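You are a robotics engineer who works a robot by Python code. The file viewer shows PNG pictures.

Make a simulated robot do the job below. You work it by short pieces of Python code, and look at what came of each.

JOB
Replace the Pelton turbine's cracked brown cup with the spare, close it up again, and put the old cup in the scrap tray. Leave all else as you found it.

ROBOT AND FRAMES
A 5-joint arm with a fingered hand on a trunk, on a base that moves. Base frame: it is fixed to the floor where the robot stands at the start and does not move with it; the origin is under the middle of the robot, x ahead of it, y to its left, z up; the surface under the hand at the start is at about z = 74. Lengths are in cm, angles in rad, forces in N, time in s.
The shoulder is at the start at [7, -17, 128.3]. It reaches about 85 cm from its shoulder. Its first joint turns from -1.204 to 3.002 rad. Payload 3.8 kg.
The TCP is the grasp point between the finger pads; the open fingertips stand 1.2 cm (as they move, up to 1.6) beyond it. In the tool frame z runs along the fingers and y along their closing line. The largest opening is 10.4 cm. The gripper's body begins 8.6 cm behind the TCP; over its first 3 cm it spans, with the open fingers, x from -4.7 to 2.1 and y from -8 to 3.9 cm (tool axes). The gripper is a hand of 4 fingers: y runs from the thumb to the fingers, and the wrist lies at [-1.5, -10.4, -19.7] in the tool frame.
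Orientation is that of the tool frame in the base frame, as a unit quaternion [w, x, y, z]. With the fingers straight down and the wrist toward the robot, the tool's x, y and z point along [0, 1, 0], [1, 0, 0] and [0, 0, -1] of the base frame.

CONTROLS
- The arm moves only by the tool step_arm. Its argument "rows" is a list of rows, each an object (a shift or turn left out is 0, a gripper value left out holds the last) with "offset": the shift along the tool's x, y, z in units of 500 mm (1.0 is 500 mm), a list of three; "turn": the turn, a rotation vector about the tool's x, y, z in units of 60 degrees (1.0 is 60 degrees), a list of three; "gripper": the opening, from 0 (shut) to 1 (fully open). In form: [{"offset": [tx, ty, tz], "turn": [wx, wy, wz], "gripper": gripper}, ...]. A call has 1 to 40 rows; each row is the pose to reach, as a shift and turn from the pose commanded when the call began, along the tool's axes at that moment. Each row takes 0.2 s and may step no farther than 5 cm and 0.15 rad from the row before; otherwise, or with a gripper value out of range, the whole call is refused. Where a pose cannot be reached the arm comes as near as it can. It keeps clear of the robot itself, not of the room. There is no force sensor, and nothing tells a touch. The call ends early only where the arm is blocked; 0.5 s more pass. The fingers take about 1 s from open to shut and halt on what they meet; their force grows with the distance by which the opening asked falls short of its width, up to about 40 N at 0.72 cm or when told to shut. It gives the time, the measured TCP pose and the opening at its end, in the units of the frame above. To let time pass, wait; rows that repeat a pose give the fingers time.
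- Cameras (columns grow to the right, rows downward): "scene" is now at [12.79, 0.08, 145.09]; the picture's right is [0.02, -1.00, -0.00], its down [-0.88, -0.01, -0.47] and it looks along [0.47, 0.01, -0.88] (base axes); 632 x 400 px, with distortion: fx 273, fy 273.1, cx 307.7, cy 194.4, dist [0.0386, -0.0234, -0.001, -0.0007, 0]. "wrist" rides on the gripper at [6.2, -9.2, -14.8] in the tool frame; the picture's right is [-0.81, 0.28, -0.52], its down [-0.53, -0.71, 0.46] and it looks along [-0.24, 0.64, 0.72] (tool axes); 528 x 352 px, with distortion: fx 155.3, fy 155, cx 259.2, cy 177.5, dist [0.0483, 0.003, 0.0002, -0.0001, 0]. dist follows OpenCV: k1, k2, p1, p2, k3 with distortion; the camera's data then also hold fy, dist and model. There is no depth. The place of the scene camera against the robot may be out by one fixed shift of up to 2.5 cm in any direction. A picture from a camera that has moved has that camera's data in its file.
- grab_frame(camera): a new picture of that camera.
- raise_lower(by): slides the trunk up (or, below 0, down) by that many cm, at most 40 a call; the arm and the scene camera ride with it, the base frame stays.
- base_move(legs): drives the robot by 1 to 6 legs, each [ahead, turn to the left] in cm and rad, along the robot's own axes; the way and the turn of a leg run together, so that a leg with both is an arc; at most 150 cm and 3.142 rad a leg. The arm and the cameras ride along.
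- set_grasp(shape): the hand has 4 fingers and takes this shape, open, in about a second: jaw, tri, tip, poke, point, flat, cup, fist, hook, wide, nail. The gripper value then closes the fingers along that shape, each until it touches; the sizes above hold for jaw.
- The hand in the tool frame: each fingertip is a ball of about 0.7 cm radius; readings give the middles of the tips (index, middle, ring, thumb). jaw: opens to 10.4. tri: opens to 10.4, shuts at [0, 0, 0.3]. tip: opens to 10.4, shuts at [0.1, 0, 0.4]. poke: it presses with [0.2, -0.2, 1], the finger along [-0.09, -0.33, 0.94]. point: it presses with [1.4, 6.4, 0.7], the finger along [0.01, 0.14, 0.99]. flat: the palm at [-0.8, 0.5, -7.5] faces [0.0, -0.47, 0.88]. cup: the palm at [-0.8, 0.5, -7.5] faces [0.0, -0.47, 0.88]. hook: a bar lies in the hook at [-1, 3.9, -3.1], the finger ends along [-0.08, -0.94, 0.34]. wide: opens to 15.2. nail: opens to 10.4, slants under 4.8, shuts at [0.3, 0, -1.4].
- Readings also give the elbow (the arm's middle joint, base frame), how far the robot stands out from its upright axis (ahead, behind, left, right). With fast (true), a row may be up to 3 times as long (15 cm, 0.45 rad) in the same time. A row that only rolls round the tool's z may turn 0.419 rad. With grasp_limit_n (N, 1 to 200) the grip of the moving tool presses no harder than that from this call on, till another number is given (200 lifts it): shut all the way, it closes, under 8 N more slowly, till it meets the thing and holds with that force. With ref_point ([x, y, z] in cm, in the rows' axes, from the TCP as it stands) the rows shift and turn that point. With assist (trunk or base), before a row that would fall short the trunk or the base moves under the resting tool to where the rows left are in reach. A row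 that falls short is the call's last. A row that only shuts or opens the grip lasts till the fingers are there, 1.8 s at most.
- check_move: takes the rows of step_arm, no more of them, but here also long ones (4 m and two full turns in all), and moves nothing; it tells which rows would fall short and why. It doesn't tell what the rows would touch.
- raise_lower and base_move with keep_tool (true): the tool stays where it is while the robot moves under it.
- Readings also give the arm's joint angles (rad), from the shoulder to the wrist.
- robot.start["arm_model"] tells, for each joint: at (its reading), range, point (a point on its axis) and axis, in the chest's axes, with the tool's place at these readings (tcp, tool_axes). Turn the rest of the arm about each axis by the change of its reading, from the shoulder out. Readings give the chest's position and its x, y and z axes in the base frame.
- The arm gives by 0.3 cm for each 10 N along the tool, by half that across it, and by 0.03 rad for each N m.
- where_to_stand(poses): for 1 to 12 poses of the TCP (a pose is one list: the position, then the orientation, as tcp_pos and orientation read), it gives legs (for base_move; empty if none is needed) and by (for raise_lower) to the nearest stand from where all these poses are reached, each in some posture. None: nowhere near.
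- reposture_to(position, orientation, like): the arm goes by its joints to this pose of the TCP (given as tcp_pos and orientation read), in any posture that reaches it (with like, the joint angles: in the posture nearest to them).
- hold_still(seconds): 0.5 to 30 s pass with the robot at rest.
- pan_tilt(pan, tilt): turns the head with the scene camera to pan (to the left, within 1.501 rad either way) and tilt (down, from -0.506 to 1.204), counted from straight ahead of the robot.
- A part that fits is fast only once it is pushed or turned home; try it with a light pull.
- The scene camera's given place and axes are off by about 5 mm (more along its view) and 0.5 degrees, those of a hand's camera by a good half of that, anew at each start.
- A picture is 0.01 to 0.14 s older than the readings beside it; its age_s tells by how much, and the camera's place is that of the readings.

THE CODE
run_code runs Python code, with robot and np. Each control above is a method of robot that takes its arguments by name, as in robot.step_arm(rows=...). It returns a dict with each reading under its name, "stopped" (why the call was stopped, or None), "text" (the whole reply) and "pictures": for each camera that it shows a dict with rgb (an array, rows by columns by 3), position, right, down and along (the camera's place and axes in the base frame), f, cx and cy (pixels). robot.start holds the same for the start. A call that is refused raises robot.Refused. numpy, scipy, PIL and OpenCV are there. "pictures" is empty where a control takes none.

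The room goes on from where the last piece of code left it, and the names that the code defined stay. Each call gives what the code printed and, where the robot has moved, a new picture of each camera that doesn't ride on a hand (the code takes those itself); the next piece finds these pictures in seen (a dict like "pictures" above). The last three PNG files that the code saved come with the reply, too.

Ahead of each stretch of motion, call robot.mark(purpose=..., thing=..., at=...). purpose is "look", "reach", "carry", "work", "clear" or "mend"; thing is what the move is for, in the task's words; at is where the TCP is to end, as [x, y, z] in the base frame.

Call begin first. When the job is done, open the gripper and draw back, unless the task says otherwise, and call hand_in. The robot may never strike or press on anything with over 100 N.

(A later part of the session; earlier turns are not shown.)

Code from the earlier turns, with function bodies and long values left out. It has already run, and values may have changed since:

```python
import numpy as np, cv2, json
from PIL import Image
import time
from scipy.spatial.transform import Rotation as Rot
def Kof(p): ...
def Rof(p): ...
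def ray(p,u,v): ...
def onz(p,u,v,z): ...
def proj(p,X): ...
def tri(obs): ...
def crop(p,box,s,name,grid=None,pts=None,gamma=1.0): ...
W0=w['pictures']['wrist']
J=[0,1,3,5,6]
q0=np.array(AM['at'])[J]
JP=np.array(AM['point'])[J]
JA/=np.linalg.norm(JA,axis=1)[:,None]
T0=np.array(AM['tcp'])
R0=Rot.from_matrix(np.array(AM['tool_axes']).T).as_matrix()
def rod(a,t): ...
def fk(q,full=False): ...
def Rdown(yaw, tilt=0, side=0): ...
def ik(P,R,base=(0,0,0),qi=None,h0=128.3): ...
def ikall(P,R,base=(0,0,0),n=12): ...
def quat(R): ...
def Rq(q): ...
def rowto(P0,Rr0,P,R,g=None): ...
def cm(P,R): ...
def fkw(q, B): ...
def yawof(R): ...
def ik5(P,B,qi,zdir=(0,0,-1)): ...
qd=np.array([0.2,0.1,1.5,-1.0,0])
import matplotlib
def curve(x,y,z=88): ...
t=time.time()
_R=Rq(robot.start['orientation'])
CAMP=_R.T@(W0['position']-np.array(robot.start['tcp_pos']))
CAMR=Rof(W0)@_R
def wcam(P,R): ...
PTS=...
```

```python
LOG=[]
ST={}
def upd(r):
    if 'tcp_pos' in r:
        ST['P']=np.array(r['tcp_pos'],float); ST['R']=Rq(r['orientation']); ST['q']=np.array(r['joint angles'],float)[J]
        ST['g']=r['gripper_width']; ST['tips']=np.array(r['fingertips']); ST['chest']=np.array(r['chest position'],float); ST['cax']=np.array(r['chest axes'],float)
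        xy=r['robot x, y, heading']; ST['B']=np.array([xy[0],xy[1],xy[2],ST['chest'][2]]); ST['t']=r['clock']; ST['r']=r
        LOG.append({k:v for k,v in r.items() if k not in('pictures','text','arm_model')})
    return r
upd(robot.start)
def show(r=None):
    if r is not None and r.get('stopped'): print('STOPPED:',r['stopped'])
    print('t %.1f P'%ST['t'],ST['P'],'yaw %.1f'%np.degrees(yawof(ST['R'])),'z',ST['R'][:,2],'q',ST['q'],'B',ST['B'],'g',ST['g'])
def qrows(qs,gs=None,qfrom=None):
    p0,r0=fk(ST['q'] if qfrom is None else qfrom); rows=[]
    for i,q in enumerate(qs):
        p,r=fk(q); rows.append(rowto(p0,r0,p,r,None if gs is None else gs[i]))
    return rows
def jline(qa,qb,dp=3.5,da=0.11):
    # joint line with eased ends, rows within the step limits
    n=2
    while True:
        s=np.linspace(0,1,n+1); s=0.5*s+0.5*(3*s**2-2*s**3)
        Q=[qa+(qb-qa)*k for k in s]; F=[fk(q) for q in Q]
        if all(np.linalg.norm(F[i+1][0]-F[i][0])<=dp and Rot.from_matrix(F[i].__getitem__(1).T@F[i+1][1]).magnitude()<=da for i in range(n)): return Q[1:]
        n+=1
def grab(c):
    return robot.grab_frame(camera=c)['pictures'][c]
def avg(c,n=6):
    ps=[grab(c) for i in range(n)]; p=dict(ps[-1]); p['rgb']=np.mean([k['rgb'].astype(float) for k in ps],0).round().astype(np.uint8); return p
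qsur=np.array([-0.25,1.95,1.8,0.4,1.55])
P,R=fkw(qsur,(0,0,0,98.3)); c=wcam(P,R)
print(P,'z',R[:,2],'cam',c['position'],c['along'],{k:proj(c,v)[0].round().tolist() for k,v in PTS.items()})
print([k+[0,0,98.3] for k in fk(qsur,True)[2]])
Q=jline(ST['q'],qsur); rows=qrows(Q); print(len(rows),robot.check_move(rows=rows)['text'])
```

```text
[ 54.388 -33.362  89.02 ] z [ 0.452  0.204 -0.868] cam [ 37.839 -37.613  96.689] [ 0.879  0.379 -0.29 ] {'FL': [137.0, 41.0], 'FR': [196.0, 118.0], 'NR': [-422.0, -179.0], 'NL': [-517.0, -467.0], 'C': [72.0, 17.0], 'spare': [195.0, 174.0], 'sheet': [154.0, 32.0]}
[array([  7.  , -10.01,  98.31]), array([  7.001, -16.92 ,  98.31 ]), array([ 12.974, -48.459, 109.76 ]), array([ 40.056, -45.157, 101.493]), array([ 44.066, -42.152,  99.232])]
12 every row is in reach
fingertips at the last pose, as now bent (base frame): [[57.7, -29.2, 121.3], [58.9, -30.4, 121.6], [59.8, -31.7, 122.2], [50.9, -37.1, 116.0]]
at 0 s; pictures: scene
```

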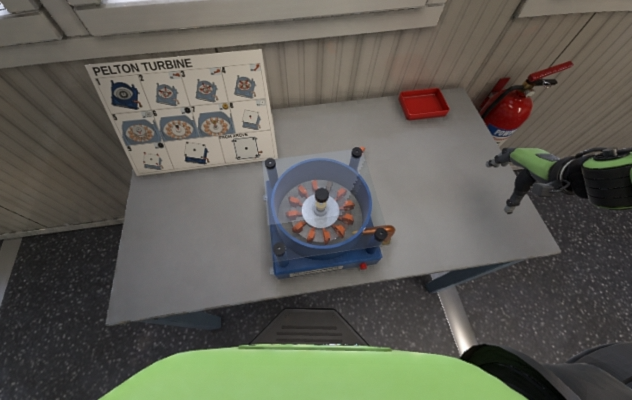

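```python
S0a=avg('scene',8); W0a=avg('wrist',6)
robot.mark(purpose='look',thing='the Pelton turbine and its instruction sheet',at=[54.4,-33.4,89])
r=upd(robot.step_arm(rows=rows)); show(r); print(qsur)
W1=avg('wrist',4); S1=avg('scene',4)
if not r['stopped'] and ST['P'][2]>116:
    r=upd(robot.raise_lower(by=-31)); show(r); print(r['text'])
    r=upd(robot.pan_tilt(pan=0.15,tilt=0.72)); show(r)
    S2=avg('scene',10); W2=avg('wrist',6)
    crop(S2,(0,0,632,400),2,'a.png',50); crop(W2,(0,0,528,352),2,'b.png',50)
```

```text
t 2.9 P [ 54.41 -33.49 119.05] yaw 46.3 z [ 0.447  0.204 -0.871] q [-0.244  1.965  1.791  0.417  1.566] B [  0.07   -0.09   -0.005 127.73 ] g 10.37
[-0.25  1.95  1.8   0.4   1.55]
t 7.0 P [ 54.56 -33.51  87.86] yaw 46.1 z [ 0.448  0.201 -0.871] q [-0.244  1.965  1.791  0.412  1.566] B [ 0.07  -0.09  -0.005 96.69 ] g 10.37
clock: 7.0
tcp_pos: [54.56, -33.51, 87.86]
orientation: [0.172, 0.382, 0.889, 0.187]
gripper_width: 10.37
shape: jaw
fingertips: [[0.57, 5.78, 0.28], [-1.12, 5.9, 0.37], [-2.78, 5.94, 0.03], [-0.05, -5.88, 0.16]]
joint angles: [-0.244, 1.965, 0.0, 1.791, 0.0, 0.412, 1.566]
elbow: [12.9, -48.09, 108.36]
trunk travel left (down, up): [-41.9, 52.1]
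robot x, y, heading: [0.07, -0.09, -0.005]
stands out: [61.1, 27.2, 30.9, 55.3]
chest position: [-0.01, -0.06, 96.69]
chest axes: [[1.0, 0.0, 0.0], [0.0, 1.0, 0.0002], [0.0, -0.0002, 1.0]]
head pan, tilt: [0.016, 1.08]
t 8.2 P [ 54.56 -33.52  87.81] yaw 46.1 z [ 0.448  0.201 -0.871] q [-0.246  1.963  1.791  0.412  1.566] B [ 0.07  -0.09  -0.005 96.69 ] g 10.37
at 8 s; pictures: scene, a.png, b.png
```

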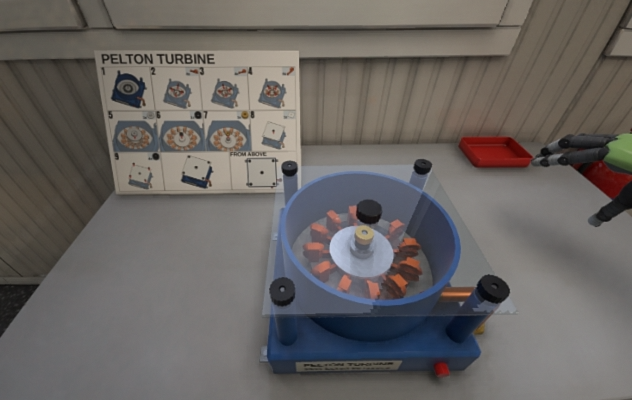

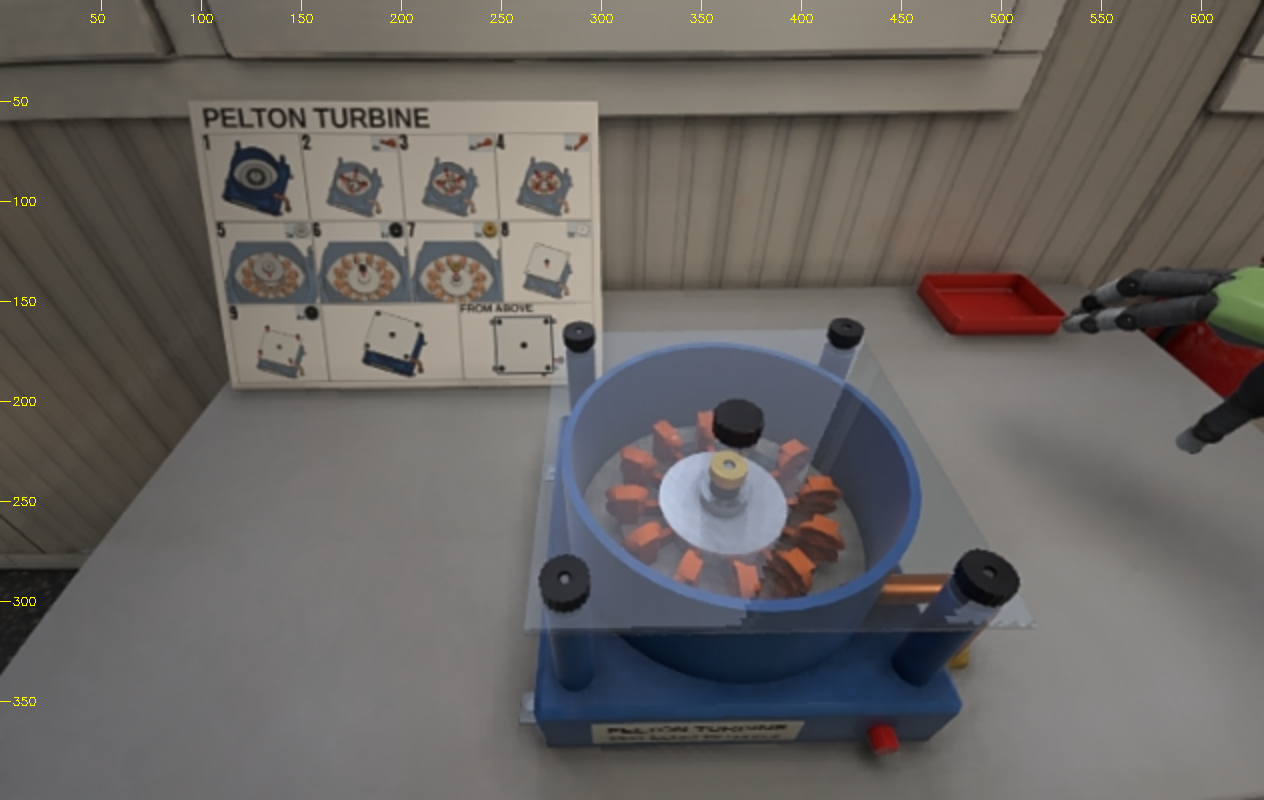

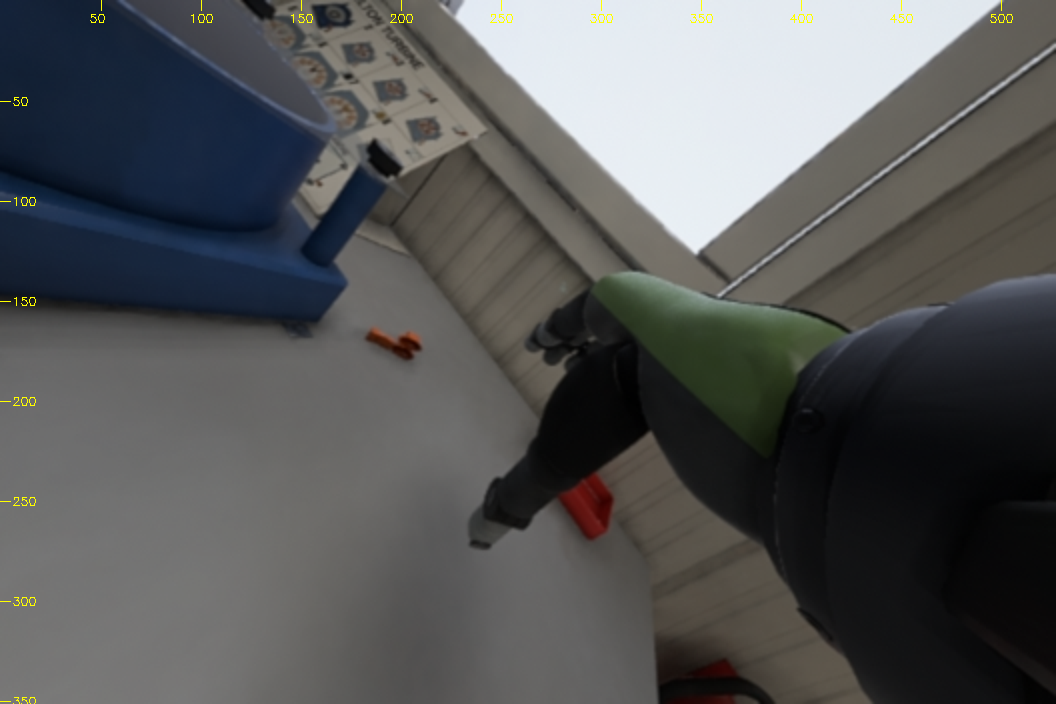

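```python
S2=avg('scene',24)
def sharpen(p,amt=1.2,sig=1.0):
    q=dict(p); a=p['rgb'].astype(float); q['rgb']=np.clip(a+amt*(a-cv2.GaussianBlur(a,(0,0),sig)),0,255).astype(np.uint8); return q
crop(sharpen(S2,0.8),(90,45,305,200),7,'a.png',None,gamma=0.8)
a=np.array(Image.fromarray(sharpen(S2,0.8)['rgb']).crop((285,350,465,385)).resize((1440,560),Image.LANCZOS)); Image.fromarray((255*(a/255.)**0.6).astype(np.uint8)).save('b.png')
crop(S2,(260,150,520,320),6,'c.png',10,gamma=0.8)
```

```text
at 8 s; pictures: a.png, b.png, c.png
```

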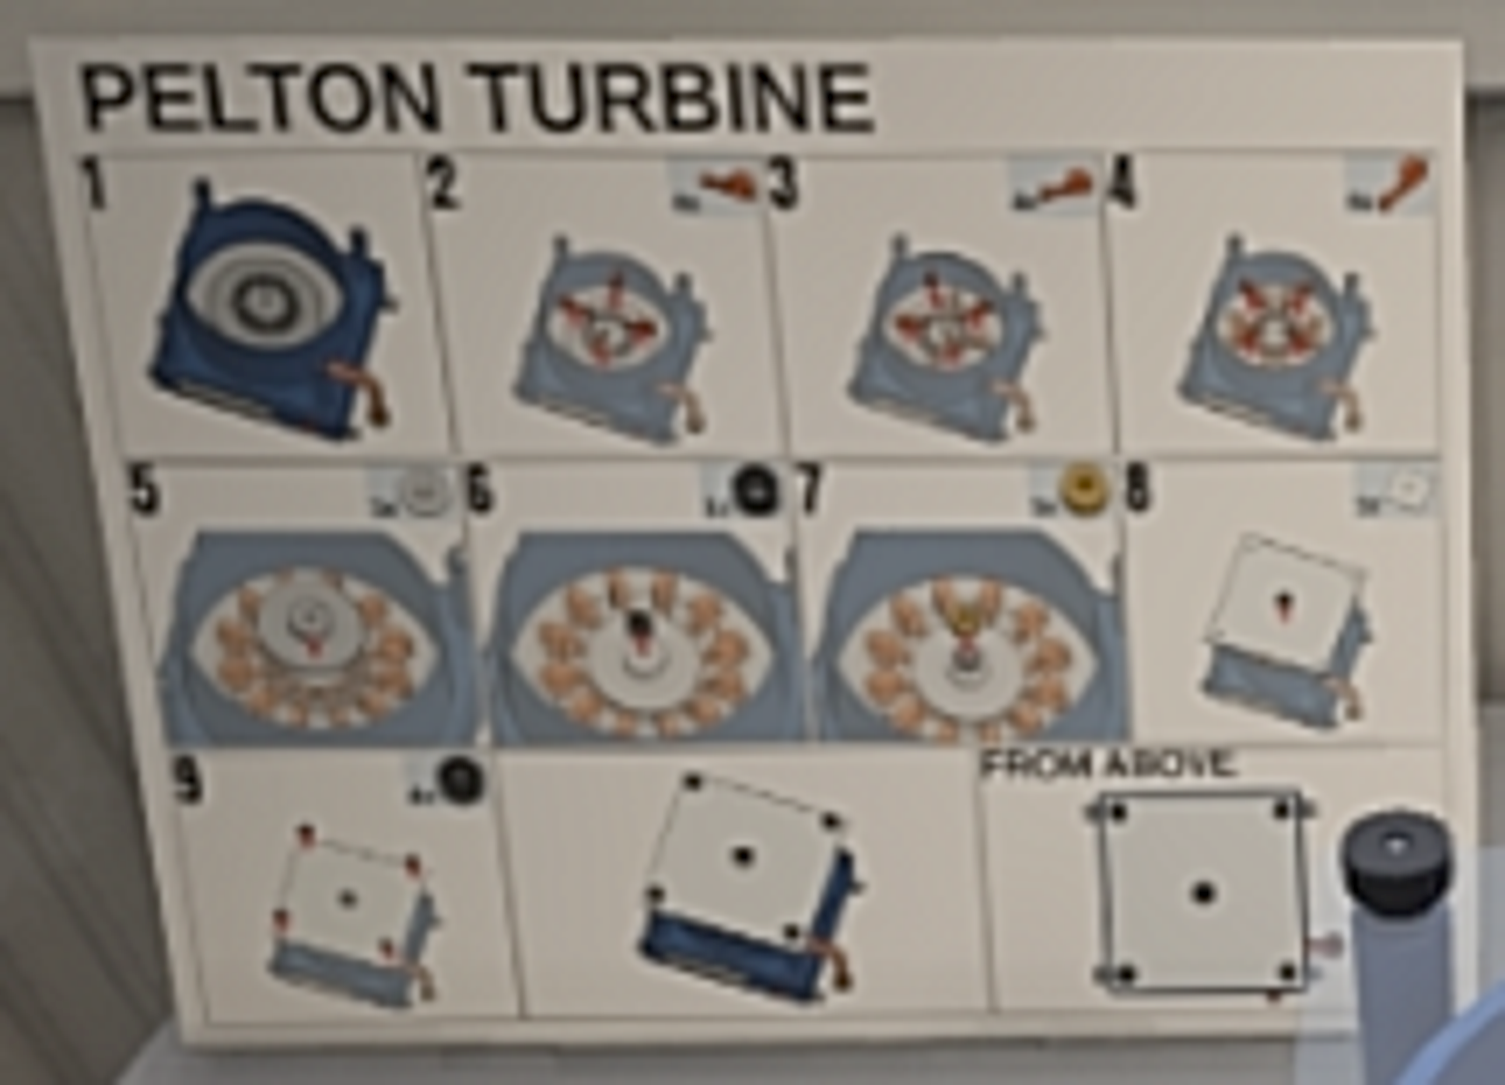

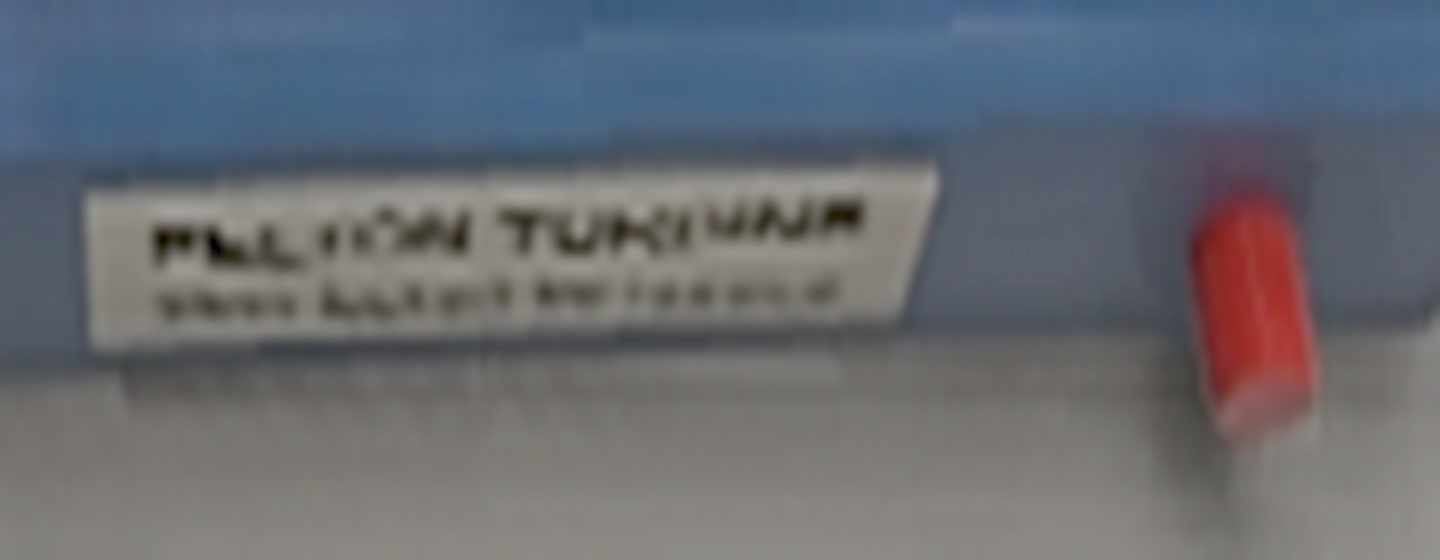

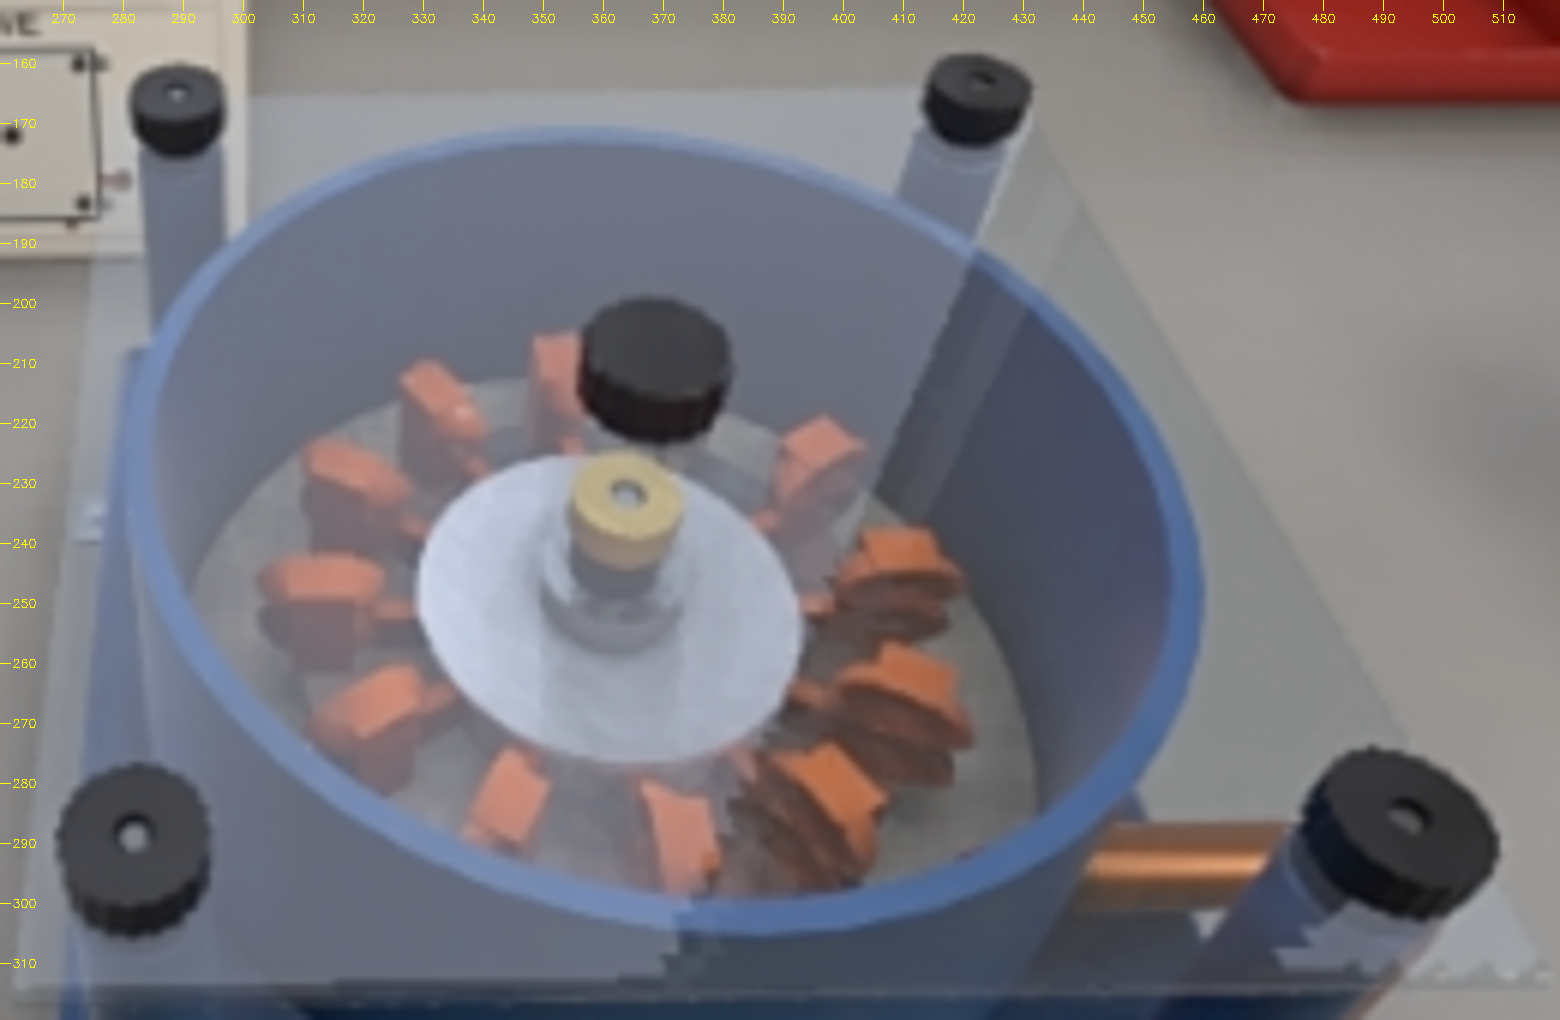

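```python
for p in (S0a,S1,S2,W0a,W1,W2): print(p['position'],p['along'])
def c0(X,Y): return (S0a,240+X/7-.5,130+Y/7-.5)
def c2(X,Y): return (S2,260+X/6-.5,150+Y/6-.5)
F=dict(FL=[c0(212,231),c2(177,90)],FR=[c0(819,154),c2(979,81)],NR=[c0(988,727),c2(1408,816)],NL=[c0(275,831),c2(134,832)],knob=[c0(573,450),c2(657,351)],disc=[c0(563,567),c2(610,608)])
for k,v in F.items(): print(k,*tri(v))
crop(W1,(0,0,528,352),3,'a.png',20,gamma=0.8)
crop(W2,(100,0,260,200),6,'b.png',10,gamma=0.6)
crop(S0a,(255,135,405,285),8,'c.png',10,gamma=0.8)
```

```text
[ 12.79   0.08 145.09] [ 0.47   0.008 -0.882]
[ 12.78   0.09 144.47] [ 0.47   0.007 -0.882]
[ 15.44   1.53 116.81] [ 0.742  0.112 -0.661]
[ 35.63 -36.1  105.27] [ 0.644 -0.242 -0.726]
[ 38.12 -37.8  126.56] [ 0.878  0.38  -0.293]
[ 37.99 -37.82  95.5 ] [ 0.879  0.378 -0.292]
FL [48.959  9.454 92.678] [[-0.0, 0.0], [0.1, 0.0]]
FR [ 52.588 -10.831  92.486] [[-0.2, -0.1], [0.4, 0.2]]
NR [ 32.251 -14.353  92.344] [[-0.3, -0.3], [0.9, 0.8]]
NL [28.581  5.997 92.923] [[0.0, 0.0], [-0.0, 0.0]]
knob [40.744 -2.4   93.033] [[-0.1, -0.0], [0.2, 0.1]]
disc [40.7   -2.476 84.459] [[0.1, 0.0], [-0.2, -0.1]]
at 8 s; pictures: a.png, b.png, c.png
```

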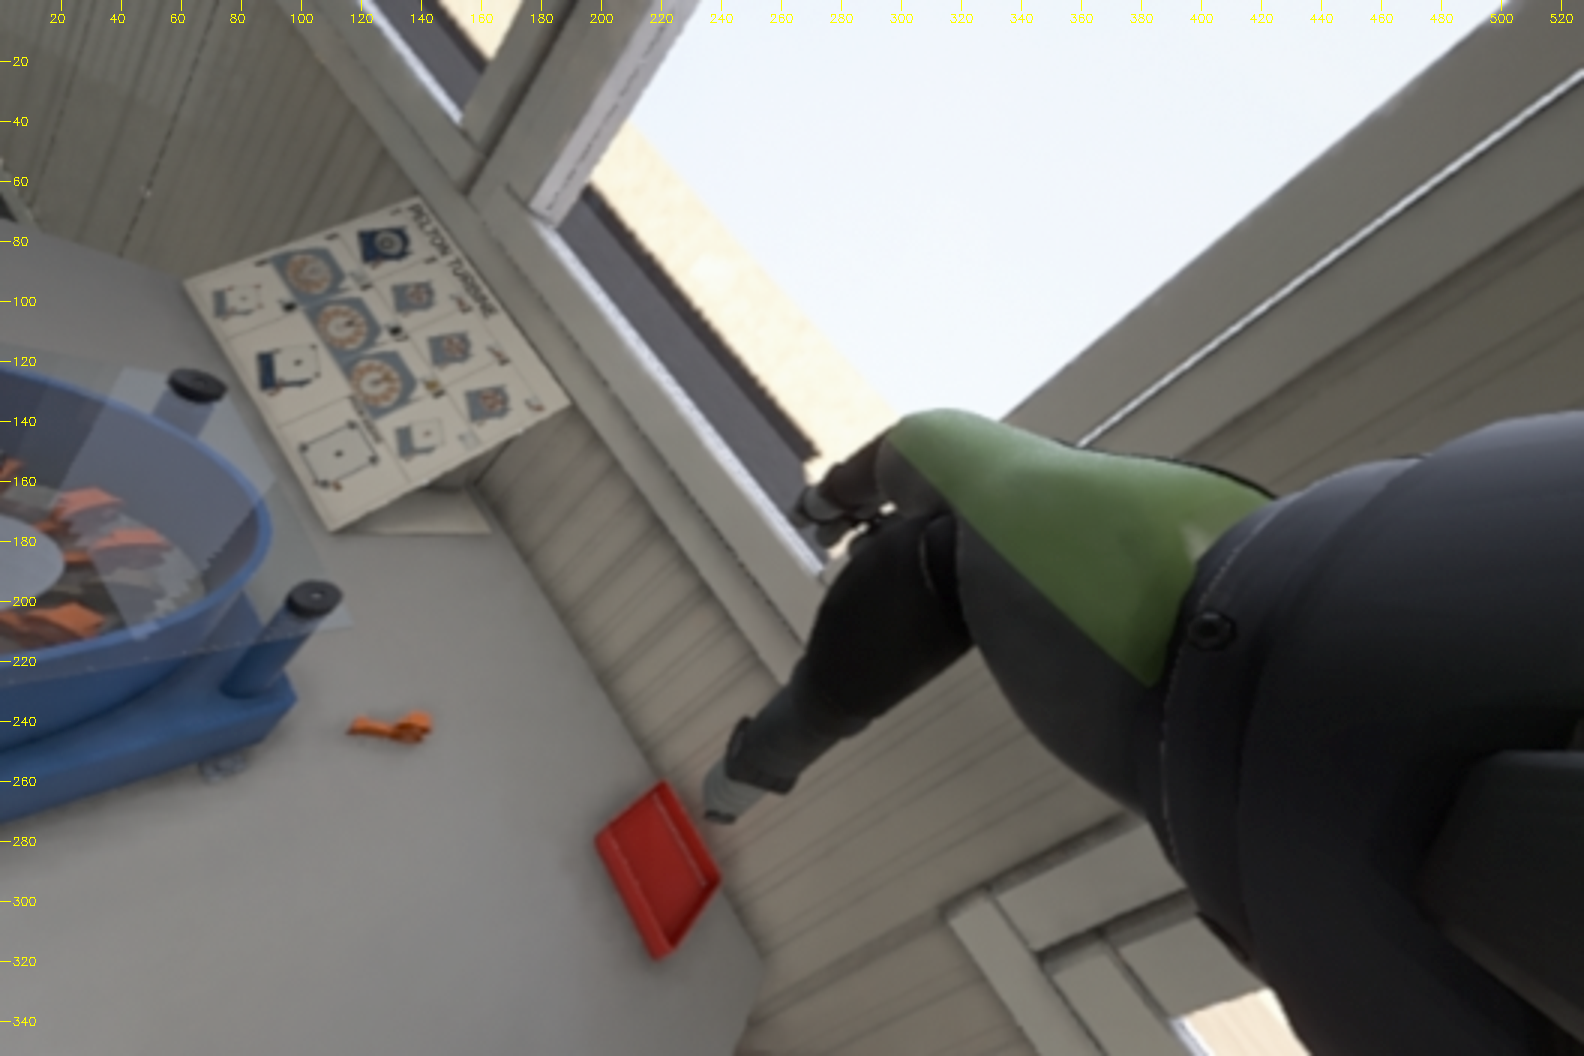

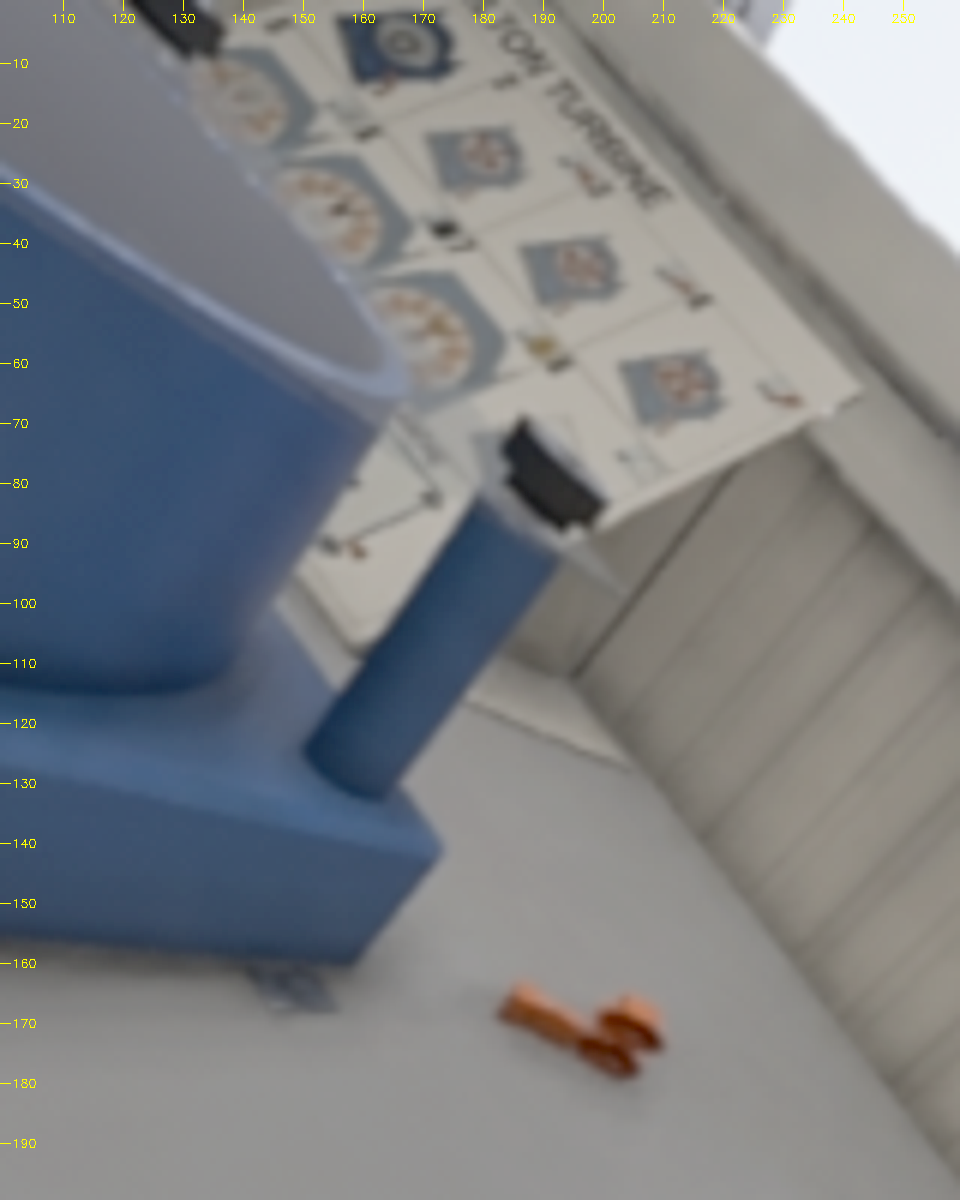

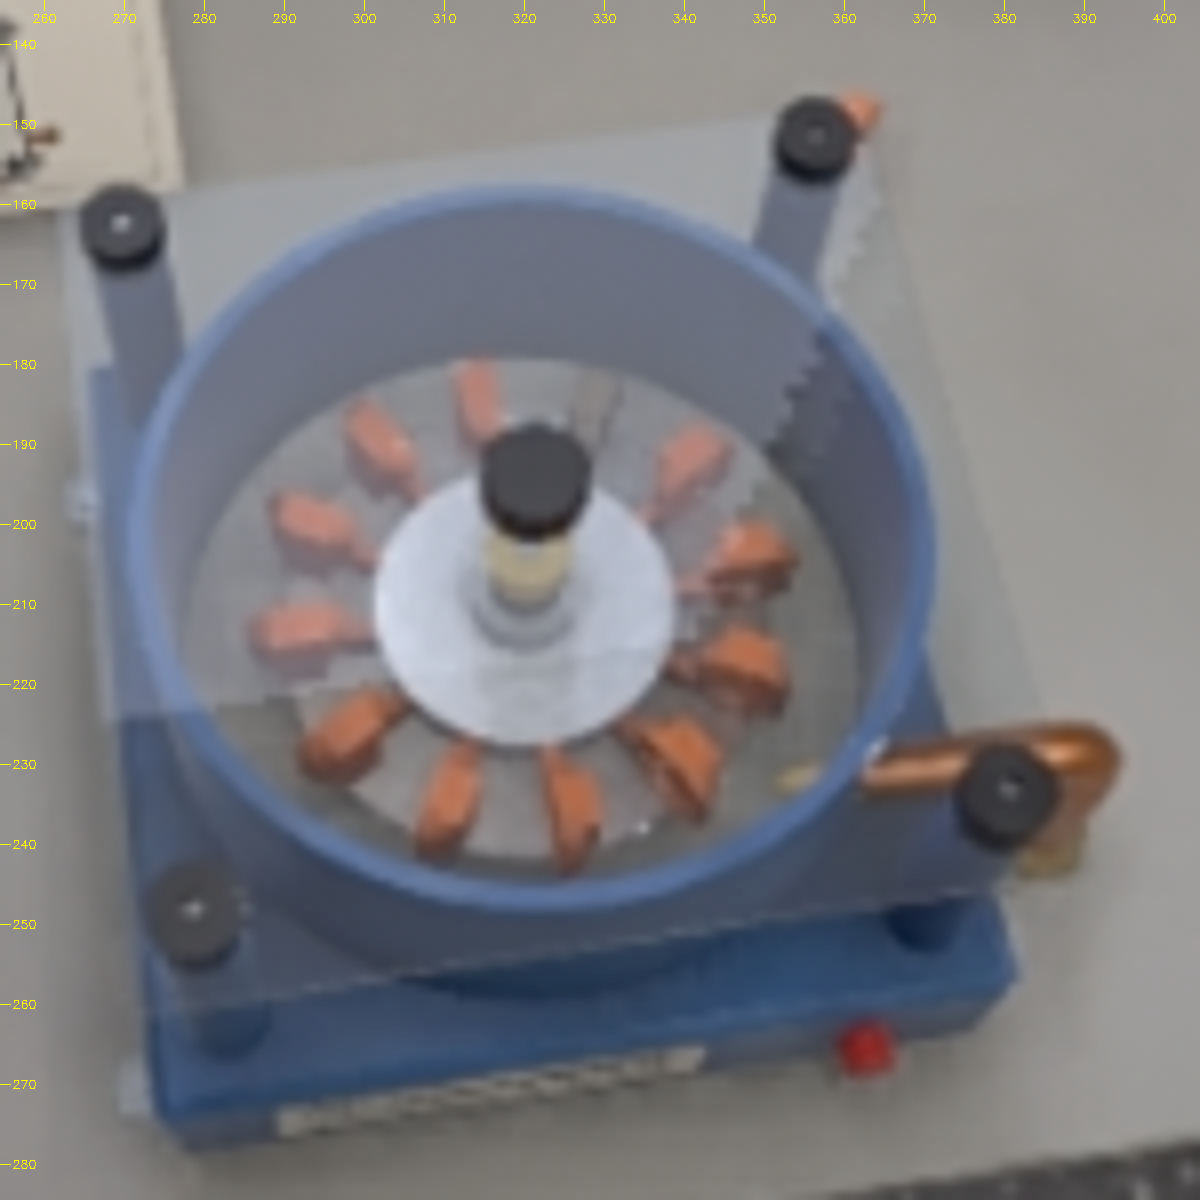

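```python
for L in LOG:
    q=np.array(L['joint angles'])[J]; p,r=fk(q); ca=np.array(L['chest axes']).T
    print((ca@p+L['chest position']-np.array(L['tcp_pos'])),Rot.from_matrix(ca@r@Rq(L['orientation']).T).as_rotvec())
def fkj(q):
    R=np.eye(3);t=np.zeros(3);pts=[];axs=[]
    for i in range(5):
        pts.append(R@JP[i]+t); axs.append(R@JA[i])
        Ri=rod(JA[i],q[i]-q0[i]); t=R@(JP[i]-Ri@JP[i])+t; R=R@Ri
    p=R@T0+t; A=np.array(axs); Jm=np.zeros((6,6)); Jm[:3,:5]=np.cross(A,p-np.array(pts)).T; Jm[3:,:5]=A.T; Jm[2,5]=1
    return p,R@R0,Jm
def rv(M):
    v=np.array([M[2,1]-M[1,2],M[0,2]-M[2,0],M[1,0]-M[0,1]])/2; s=np.linalg.norm(v); c=(np.trace(M)-1)/2
    return v if s<1e-9 else v/s*np.arctan2(s,c)
def newton6(P,R,x,it=25):
    # robot frame (origin on the floor); x=(5 joints,h)
    x=np.array(x,float)
    for i in range(it):
        p,r,Jm=fkj(x[:5]); e=np.r_[P-p-[0,0,x[5]],rv(R@r.T)]
        if np.linalg.norm(e[:3])<1e-3 and np.linalg.norm(e[3:])<1e-4: return x,True
        try: d=np.linalg.solve(Jm,e)
        except Exception: return x,False
        m=max(np.abs(d[:5]).max()/0.3,abs(d[5])/8,1); x+=d/m
    return x,False
LO=np.array([-1.12,-0.3,0.1,-1.95,-2.95]);HI=np.array([2.9,2.35,2.47,1.95,2.95])
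def okq(x): return np.all(x[:5]>=LO) and np.all(x[:5]<=HI)
def yawcurve(Pr,step=5,tilt=0):
    x,ok=newton6(Pr,Rdown(np.radians(40),tilt),np.r_[-0.85,1.8,2.1,0.3,1.2,Pr[2]+38],40)
    if not ok: return []
    out={40:x}
    for sg in (1,-1):
        xx=x
        for k in range(1,40):
            yw=40+sg*k*step; xn,ok=newton6(Pr,Rdown(np.radians(yw),tilt),xx,8)
            if not ok or np.abs(xn-xx)[:5].max()>0.3: break
            out[yw]=xn; xx=xn
    return sorted(out.items())
def span(c,dh):
    c=[(y,x) for y,x in c if okq(x)]; best=(0,0,0)
    for i in range(len(c)):
        for j in range(i+1,len(c)):
            if c[j][0]-c[j-1][0]>5.1: break
            hs=[k[1][5] for k in c[i:j+1]]
            if max(hs)-min(hs)>dh: break
            if c[j][0]-c[i][0]>best[1]-best[0]: best=(c[i][0],c[j][0],(max(hs)+min(hs))/2)
    return best
t=time.time()
ys=list(range(-16,-57,-5)); print('   ',ys)
for x in range(15,51,5):
    print(x,' '.join('%4d..%3d@%3.0f'%span(yawcurve(np.array([x,y,92.5])),4) for y in ys))
print(time.time()-t)
```

```text
[-0.03   0.004  0.124] [0.002 0.001 0.   ]
[-0.008  0.213 -0.007] [0.001 0.001 0.001]
[-0.091 -0.005  0.158] [ 0.002 -0.001  0.   ]
[-0.117 -0.01   0.077] [ 0.004  0.001 -0.   ]
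    [-16, -21, -26, -31, -36, -41, -46, -51, -56]
15    0..  0@  0    0..  0@  0    5.. 10@147    5.. 15@149    5.. 20@150    0.. 15@151    5.. 25@149    0.. 20@149   -5.. 15@148
20    0..  0@  0    0..  0@  0    5.. 25@141    5.. 25@144    5.. 30@146    5.. 30@147    0.. 25@148    0.. 25@147  -35..-15@151
25    0..  0@  0   55..105@131   10.. 55@135   -5.. 45@140   -5.. 45@143    0.. 45@143  -15.. 20@146  -35..  0@147  -50.. 10@145
30    0..  0@  0   50..100@128   20..100@132   -5.. 75@135  -20.. 65@137  -30.. 60@139  -40.. 50@140  -45.. 35@141  -45.. 25@140
35    0..  0@  0   40.. 90@123   15..105@128  -20..105@131  -25.. 90@134  -30.. 80@135  -35.. 55@136  -35.. 40@137  -35.. 25@136
40    0..  0@  0   30.. 70@118    0.. 85@124  -10.. 95@127  -20.. 80@130  -25.. 60@132  -25.. 45@133  -30.. 30@134  -30.. 15@134
45    0..  0@  0    0..  0@  0   15.. 50@120   -5.. 45@126  -10.. 45@128  -15.. 35@130  -20.. 25@131  -25.. 10@131  -25..  5@131
50    0..  0@  0    0..  0@  0    0..  0@  0   15.. 35@120    0.. 25@124   -5.. 20@126  -10.. 15@127  -20..  0@128  -20.. -5@127
5.881632328033447
at 8 s; pictures: none, as the robot has not moved
```

```python
def w1(X,Y): return (W1,X/3-.5,Y/3-.5)
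def w2(X,Y): return (W2,100+X/6-.5,Y/6-.5)
def w0(X,Y): return (W0a,X/7-.5,Y/7-.5)
print('FR',*tri([w1(315,595),w2(565,461)]))
print('sheetTR',*tri([w1(571,406),w2(866,395)]), *tri([(S2,90+1463/7-.5,45+40/7-.5),(S0a,80+1273/7-.5,40+62/7-.5)]))
print('baseFRbot',*tri([w1(265,739),w2(355,964),w0(679,747)]))
print('baseFRtop',*tri([w1(296,700),w2(443,850),w0(622,570)]))
print('spare tip top',*tri([w1(432,722),w2(663,1047),w0(1102,647)]))
print('spare root',*tri([w1(348,733),w2(499,1016),w0(880,706)]))
def multi(items,name,s=10,half=20,gamma=0.7,cols=4):
    tiles=[]
    for p,(u,v),*rest in items:
        x0=int(round(u))-half;y0=int(round(v))-half
        crop(p,(x0,y0,x0+2*half,y0+2*half),s,'_t.png',5 if half<=20 else 10,pts=rest[0] if rest else None,gamma=gamma); tiles.append(np.array(Image.open('_t.png')))
    while len(tiles)%cols: tiles.append(tiles[0]*0)
    Image.fromarray(np.vstack([np.hstack(tiles[i:i+cols]) for i in range(0,len(tiles),cols)])).save(name)
    import os; os.remove('_t.png')
def tipsw(L): return np.array(L['tcp_pos'])+np.array(L['fingertips'])@Rq(L['orientation']).T
t0=tipsw(LOG[0]);t2=tipsw(LOG[-1])
multi([(S0a,proj(S0a,t0[3])[0],proj(S0a,t0)),(S0a,proj(S0a,t0[0])[0],proj(S0a,t0)),(S2,proj(S2,t2[3])[0],proj(S2,t2)),(S2,proj(S2,t2[0])[0],proj(S2,t2)),
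       (W0a,proj(W0a,t0[3])[0],proj(W0a,t0)),(W0a,proj(W0a,t0[0])[0],proj(W0a,t0)),(W2,(192,79)),(W1,(104,199))],'a.png')
```

```text
FR [ 53.304 -11.093  91.128] [[-0.1, -0.0], [0.1, 0.1]]
sheetTR [ 77.194  12.234 100.291] [[-0.2, -0.1], [0.2, 0.2]] [ 77.107  12.69  101.464] [[0.2, 0.0], [-0.2, 0.0]]
baseFRbot [ 55.85 -12.89  74.54] [[-0.6, -0.4], [-0.0, -0.2], [1.7, 0.7]]
baseFRtop [ 55.917 -12.694  79.587] [[-0.5, 0.1], [-0.3, 0.3], [0.6, -0.7]]
spare tip top [ 66.486 -15.664  75.825] [[0.7, 0.7], [-0.6, -0.4], [-0.6, -0.5]]
spare root [ 60.842 -13.74   74.194] [[-0.4, -0.5], [-0.2, -0.3], [1.8, 0.8]]
at 8 s; pictures: a.png
```

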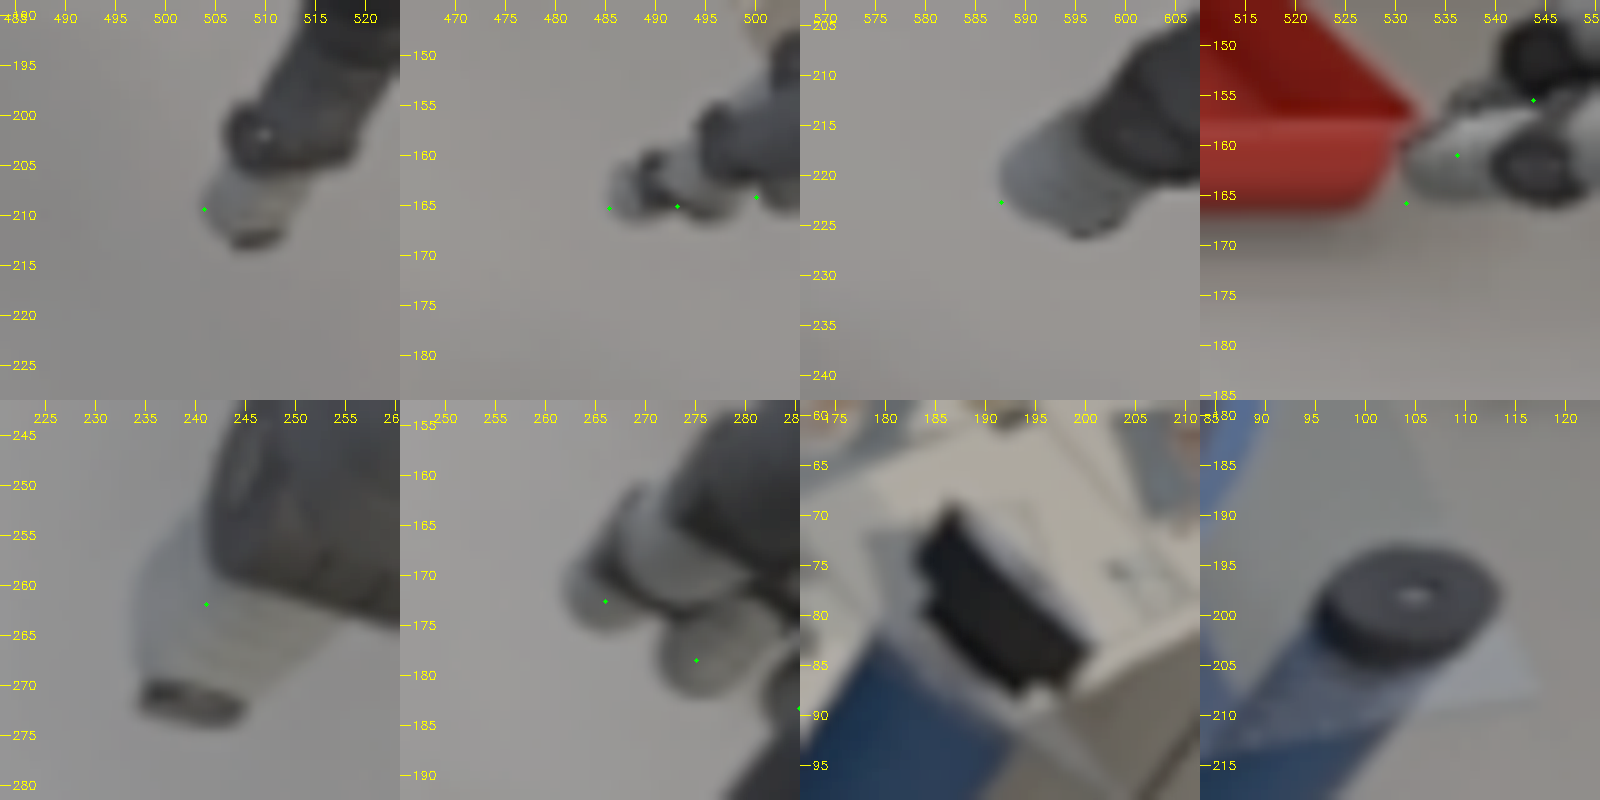

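```python
robot.mark(purpose='reach',thing='far right thumb nut of the cover',at=[53.3,-11.1,91.4])
r=upd(robot.raise_lower(by=37)); show(r)
r=upd(robot.base_move(legs=[[0,0.53]])); show(r); print(ST['chest'],ST['cax'][0])
r=upd(robot.pan_tilt(pan=-0.65,tilt=1.0))
r=upd(robot.set_grasp(shape='tri')); show(r); print(r['text'])
```

```text
t 12.9 P [ 54.4  -33.35 124.78] yaw 46.4 z [ 0.454  0.205 -0.867] q [-0.241  1.957  1.794  0.408  1.559] B [  0.07   -0.09   -0.005 133.59 ] g 10.37
t 15.2 P [ 64.02  -0.5  124.89] yaw 77.4 z [ 0.284  0.412 -0.866] q [-0.241  1.958  1.794  0.408  1.559] B [ -0.15    0.02    0.543 133.59 ] g 10.36
[ -0.1    0.02 133.59] [ 0.856  0.517 -0.   ]
t 17.6 P [ 64.01  -0.54 124.89] yaw 77.4 z [ 0.284  0.412 -0.866] q [-0.241  1.958  1.794  0.408  1.559] B [ -0.15    0.02    0.543 133.59 ] g 10.21
clock: 17.6
tcp_pos: [64.01, -0.54, 124.89]
orientation: [0.117, 0.129, 0.957, 0.231]
gripper_width: 10.21
shape: tri
fingertips: [[0.83, 5.73, 0.32], [-0.87, 5.95, 0.46], [-2.5, -0.77, -5.34], [-0.05, -5.88, 0.16]]
joint angles: [-0.241, 1.958, 0.0, 1.794, 0.0, 0.408, 1.559]
elbow: [36.12, -34.52, 145.26]
trunk travel left (down, up): [-78.8, 15.2]
robot x, y, heading: [-0.15, 0.02, 0.543]
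stands out: [60.0, 27.2, 30.9, 55.4]
chest position: [-0.12, -0.01, 133.59]
chest axes: [[0.8562, 0.5166, 0.0], [-0.5166, 0.8562, 0.0003], [0.0002, -0.0002, 1.0]]
head pan, tilt: [-0.651, 1.0]
at 18 s; pictures: scene
```

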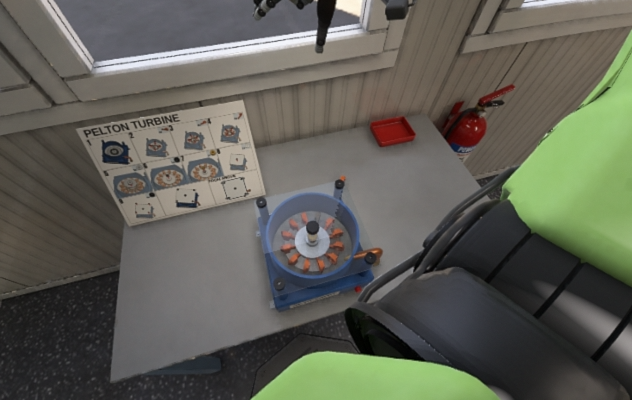

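```python
def Bnow():
    return np.array([ST['chest'][0],ST['chest'][1],np.arctan2(ST['cax'][0][1],ST['cax'][0][0]),ST['chest'][2]])
def Rz(a): return rod(np.array([0,0,1.]),a)
def torob(P,B=None):
    B=Bnow() if B is None else B
    return Rz(-B[2])@(np.array(P,float)-[B[0],B[1],0])
def toworld(Pr,B=None):
    B=Bnow() if B is None else B
    return Rz(B[2])@np.array(Pr,float)+[B[0],B[1],0]
NUT=dict(FR=np.array([53.3,-11.1,91.15]),FL=np.array([49.6,9.15,91.15]),NR=np.array([32.9,-14.7,91.15]),NL=np.array([29.2,5.65,91.15]))
Pr=torob(NUT['FR']+[0,0,0.25]); print(Pr)
c=yawcurve(Pr)
for y,x in c:
    if -40<=y<=100 and y%10==0: print(y,x)
x40=dict(c)[35]; qa=x40[:5]; print('z above',ST['B'][3]-x40[5])
Q=jline(ST['q'],qa); gs=np.linspace(1,0.5,len(Q)+1)[1:]
rows=qrows(Q,gs); print(len(rows),robot.check_move(rows=rows)['text'])
print(np.array([fkw(q,Bnow())[0] for q in Q]))
```

```text
[ 40.01  -37.093  91.4  ]
-30 [ -1.315   2.359   2.067  -0.937   2.842 135.322]
-20 [ -1.078   2.101   2.151  -0.821   2.397 131.036]
-10 [ -0.974   1.945   2.135  -0.676   2.087 130.297]
0 [ -0.925   1.855   2.086  -0.515   1.855 130.526]
10 [ -0.906   1.817   2.025  -0.346   1.679 130.869]
20 [ -0.902   1.815   1.961  -0.176   1.538 130.994]
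30 [ -0.906   1.838   1.897  -0.009   1.419 130.814]
40 [ -0.914   1.876   1.836   0.153   1.313 130.345]
50 [ -0.926   1.926   1.777   0.308   1.213 129.643]
60 [ -0.941   1.982   1.719   0.456   1.114 128.792]
70 [ -0.959   2.044   1.664   0.595   1.014 127.899]
80 [ -0.985   2.11    1.611   0.723   0.909 127.104]
90 [ -1.019   2.178   1.558   0.836   0.796 126.58 ]
100 [ -1.066   2.249   1.505   0.931   0.676 126.529]
z above 2.977729471912056
13 every row is in reach
fingertips at the last pose, as now bent (base frame): [[55.0, -5.4, 94.1], [56.6, -6.0, 94.0], [55.4, -12.7, 99.7], [51.0, -16.5, 94.2]]
[[ 63.772  -0.686 123.352]
 [ 63.654  -0.991 121.279]
 [ 63.406  -1.428 118.803]
 [ 62.987  -2.014 116.028]
 [ 62.368  -2.756 113.065]
 [ 61.54   -3.652 110.023]
 [ 60.512  -4.685 107.014]
 [ 59.318  -5.821 104.139]
 [ 58.013  -7.014 101.488]
 [ 56.67   -8.208  99.136]
 [ 55.373  -9.335  97.14 ]
 [ 54.218 -10.323  95.543]
 [ 53.3   -11.1    94.378]]
at 18 s; pictures: scene
```

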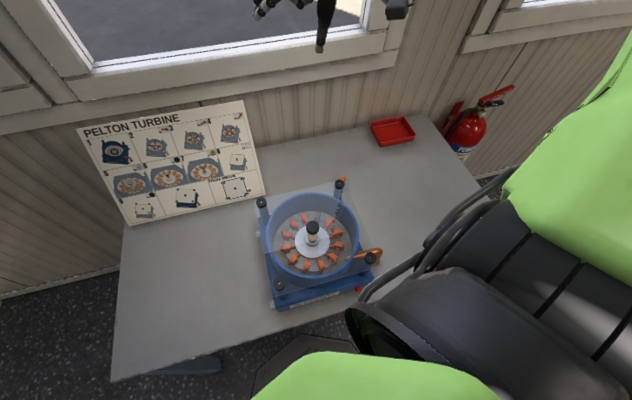

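```python
qa=dict(c)[50][:5]
Q=jline(ST['q'],qa); gs=np.linspace(1,0.5,len(Q)+1)[1:]
r=upd(robot.step_arm(rows=qrows(Q,gs))); show(r); print(qa,ST['tips'],r['trunk travel left (down, up)'])
VIEWS=[]
def snap(n=4,scene=True):
    d=dict(w=avg('wrist',n),s=avg('scene',n) if scene else None,P=ST['P'].copy(),R=ST['R'].copy(),tips=ST['tips'].copy(),q=ST['q'].copy(),B=Bnow(),g=ST['g']); VIEWS.append(d); return d
V=snap()
crop(V['w'],(0,0,528,352),3,'a.png',20,gamma=0.7,pts=proj(V['w'],list(NUT.values())))
```

```text
t 20.8 P [ 53.5  -11.24  95.37] yaw 81.1 z [-0.002  0.002 -1.   ] q [-0.927  1.923  1.773  0.314  1.213] B [ -0.15    0.02    0.543 133.62 ] g 5.2
[-0.926  1.926  1.777  0.308  1.213] [[ 0.85  3.24  0.38]
 [-0.94  3.29  0.44]
 [-2.51 -0.71 -5.57]
 [ 0.02 -3.39  0.35]] [-78.8, 15.2]
at 21 s; pictures: scene, a.png
```

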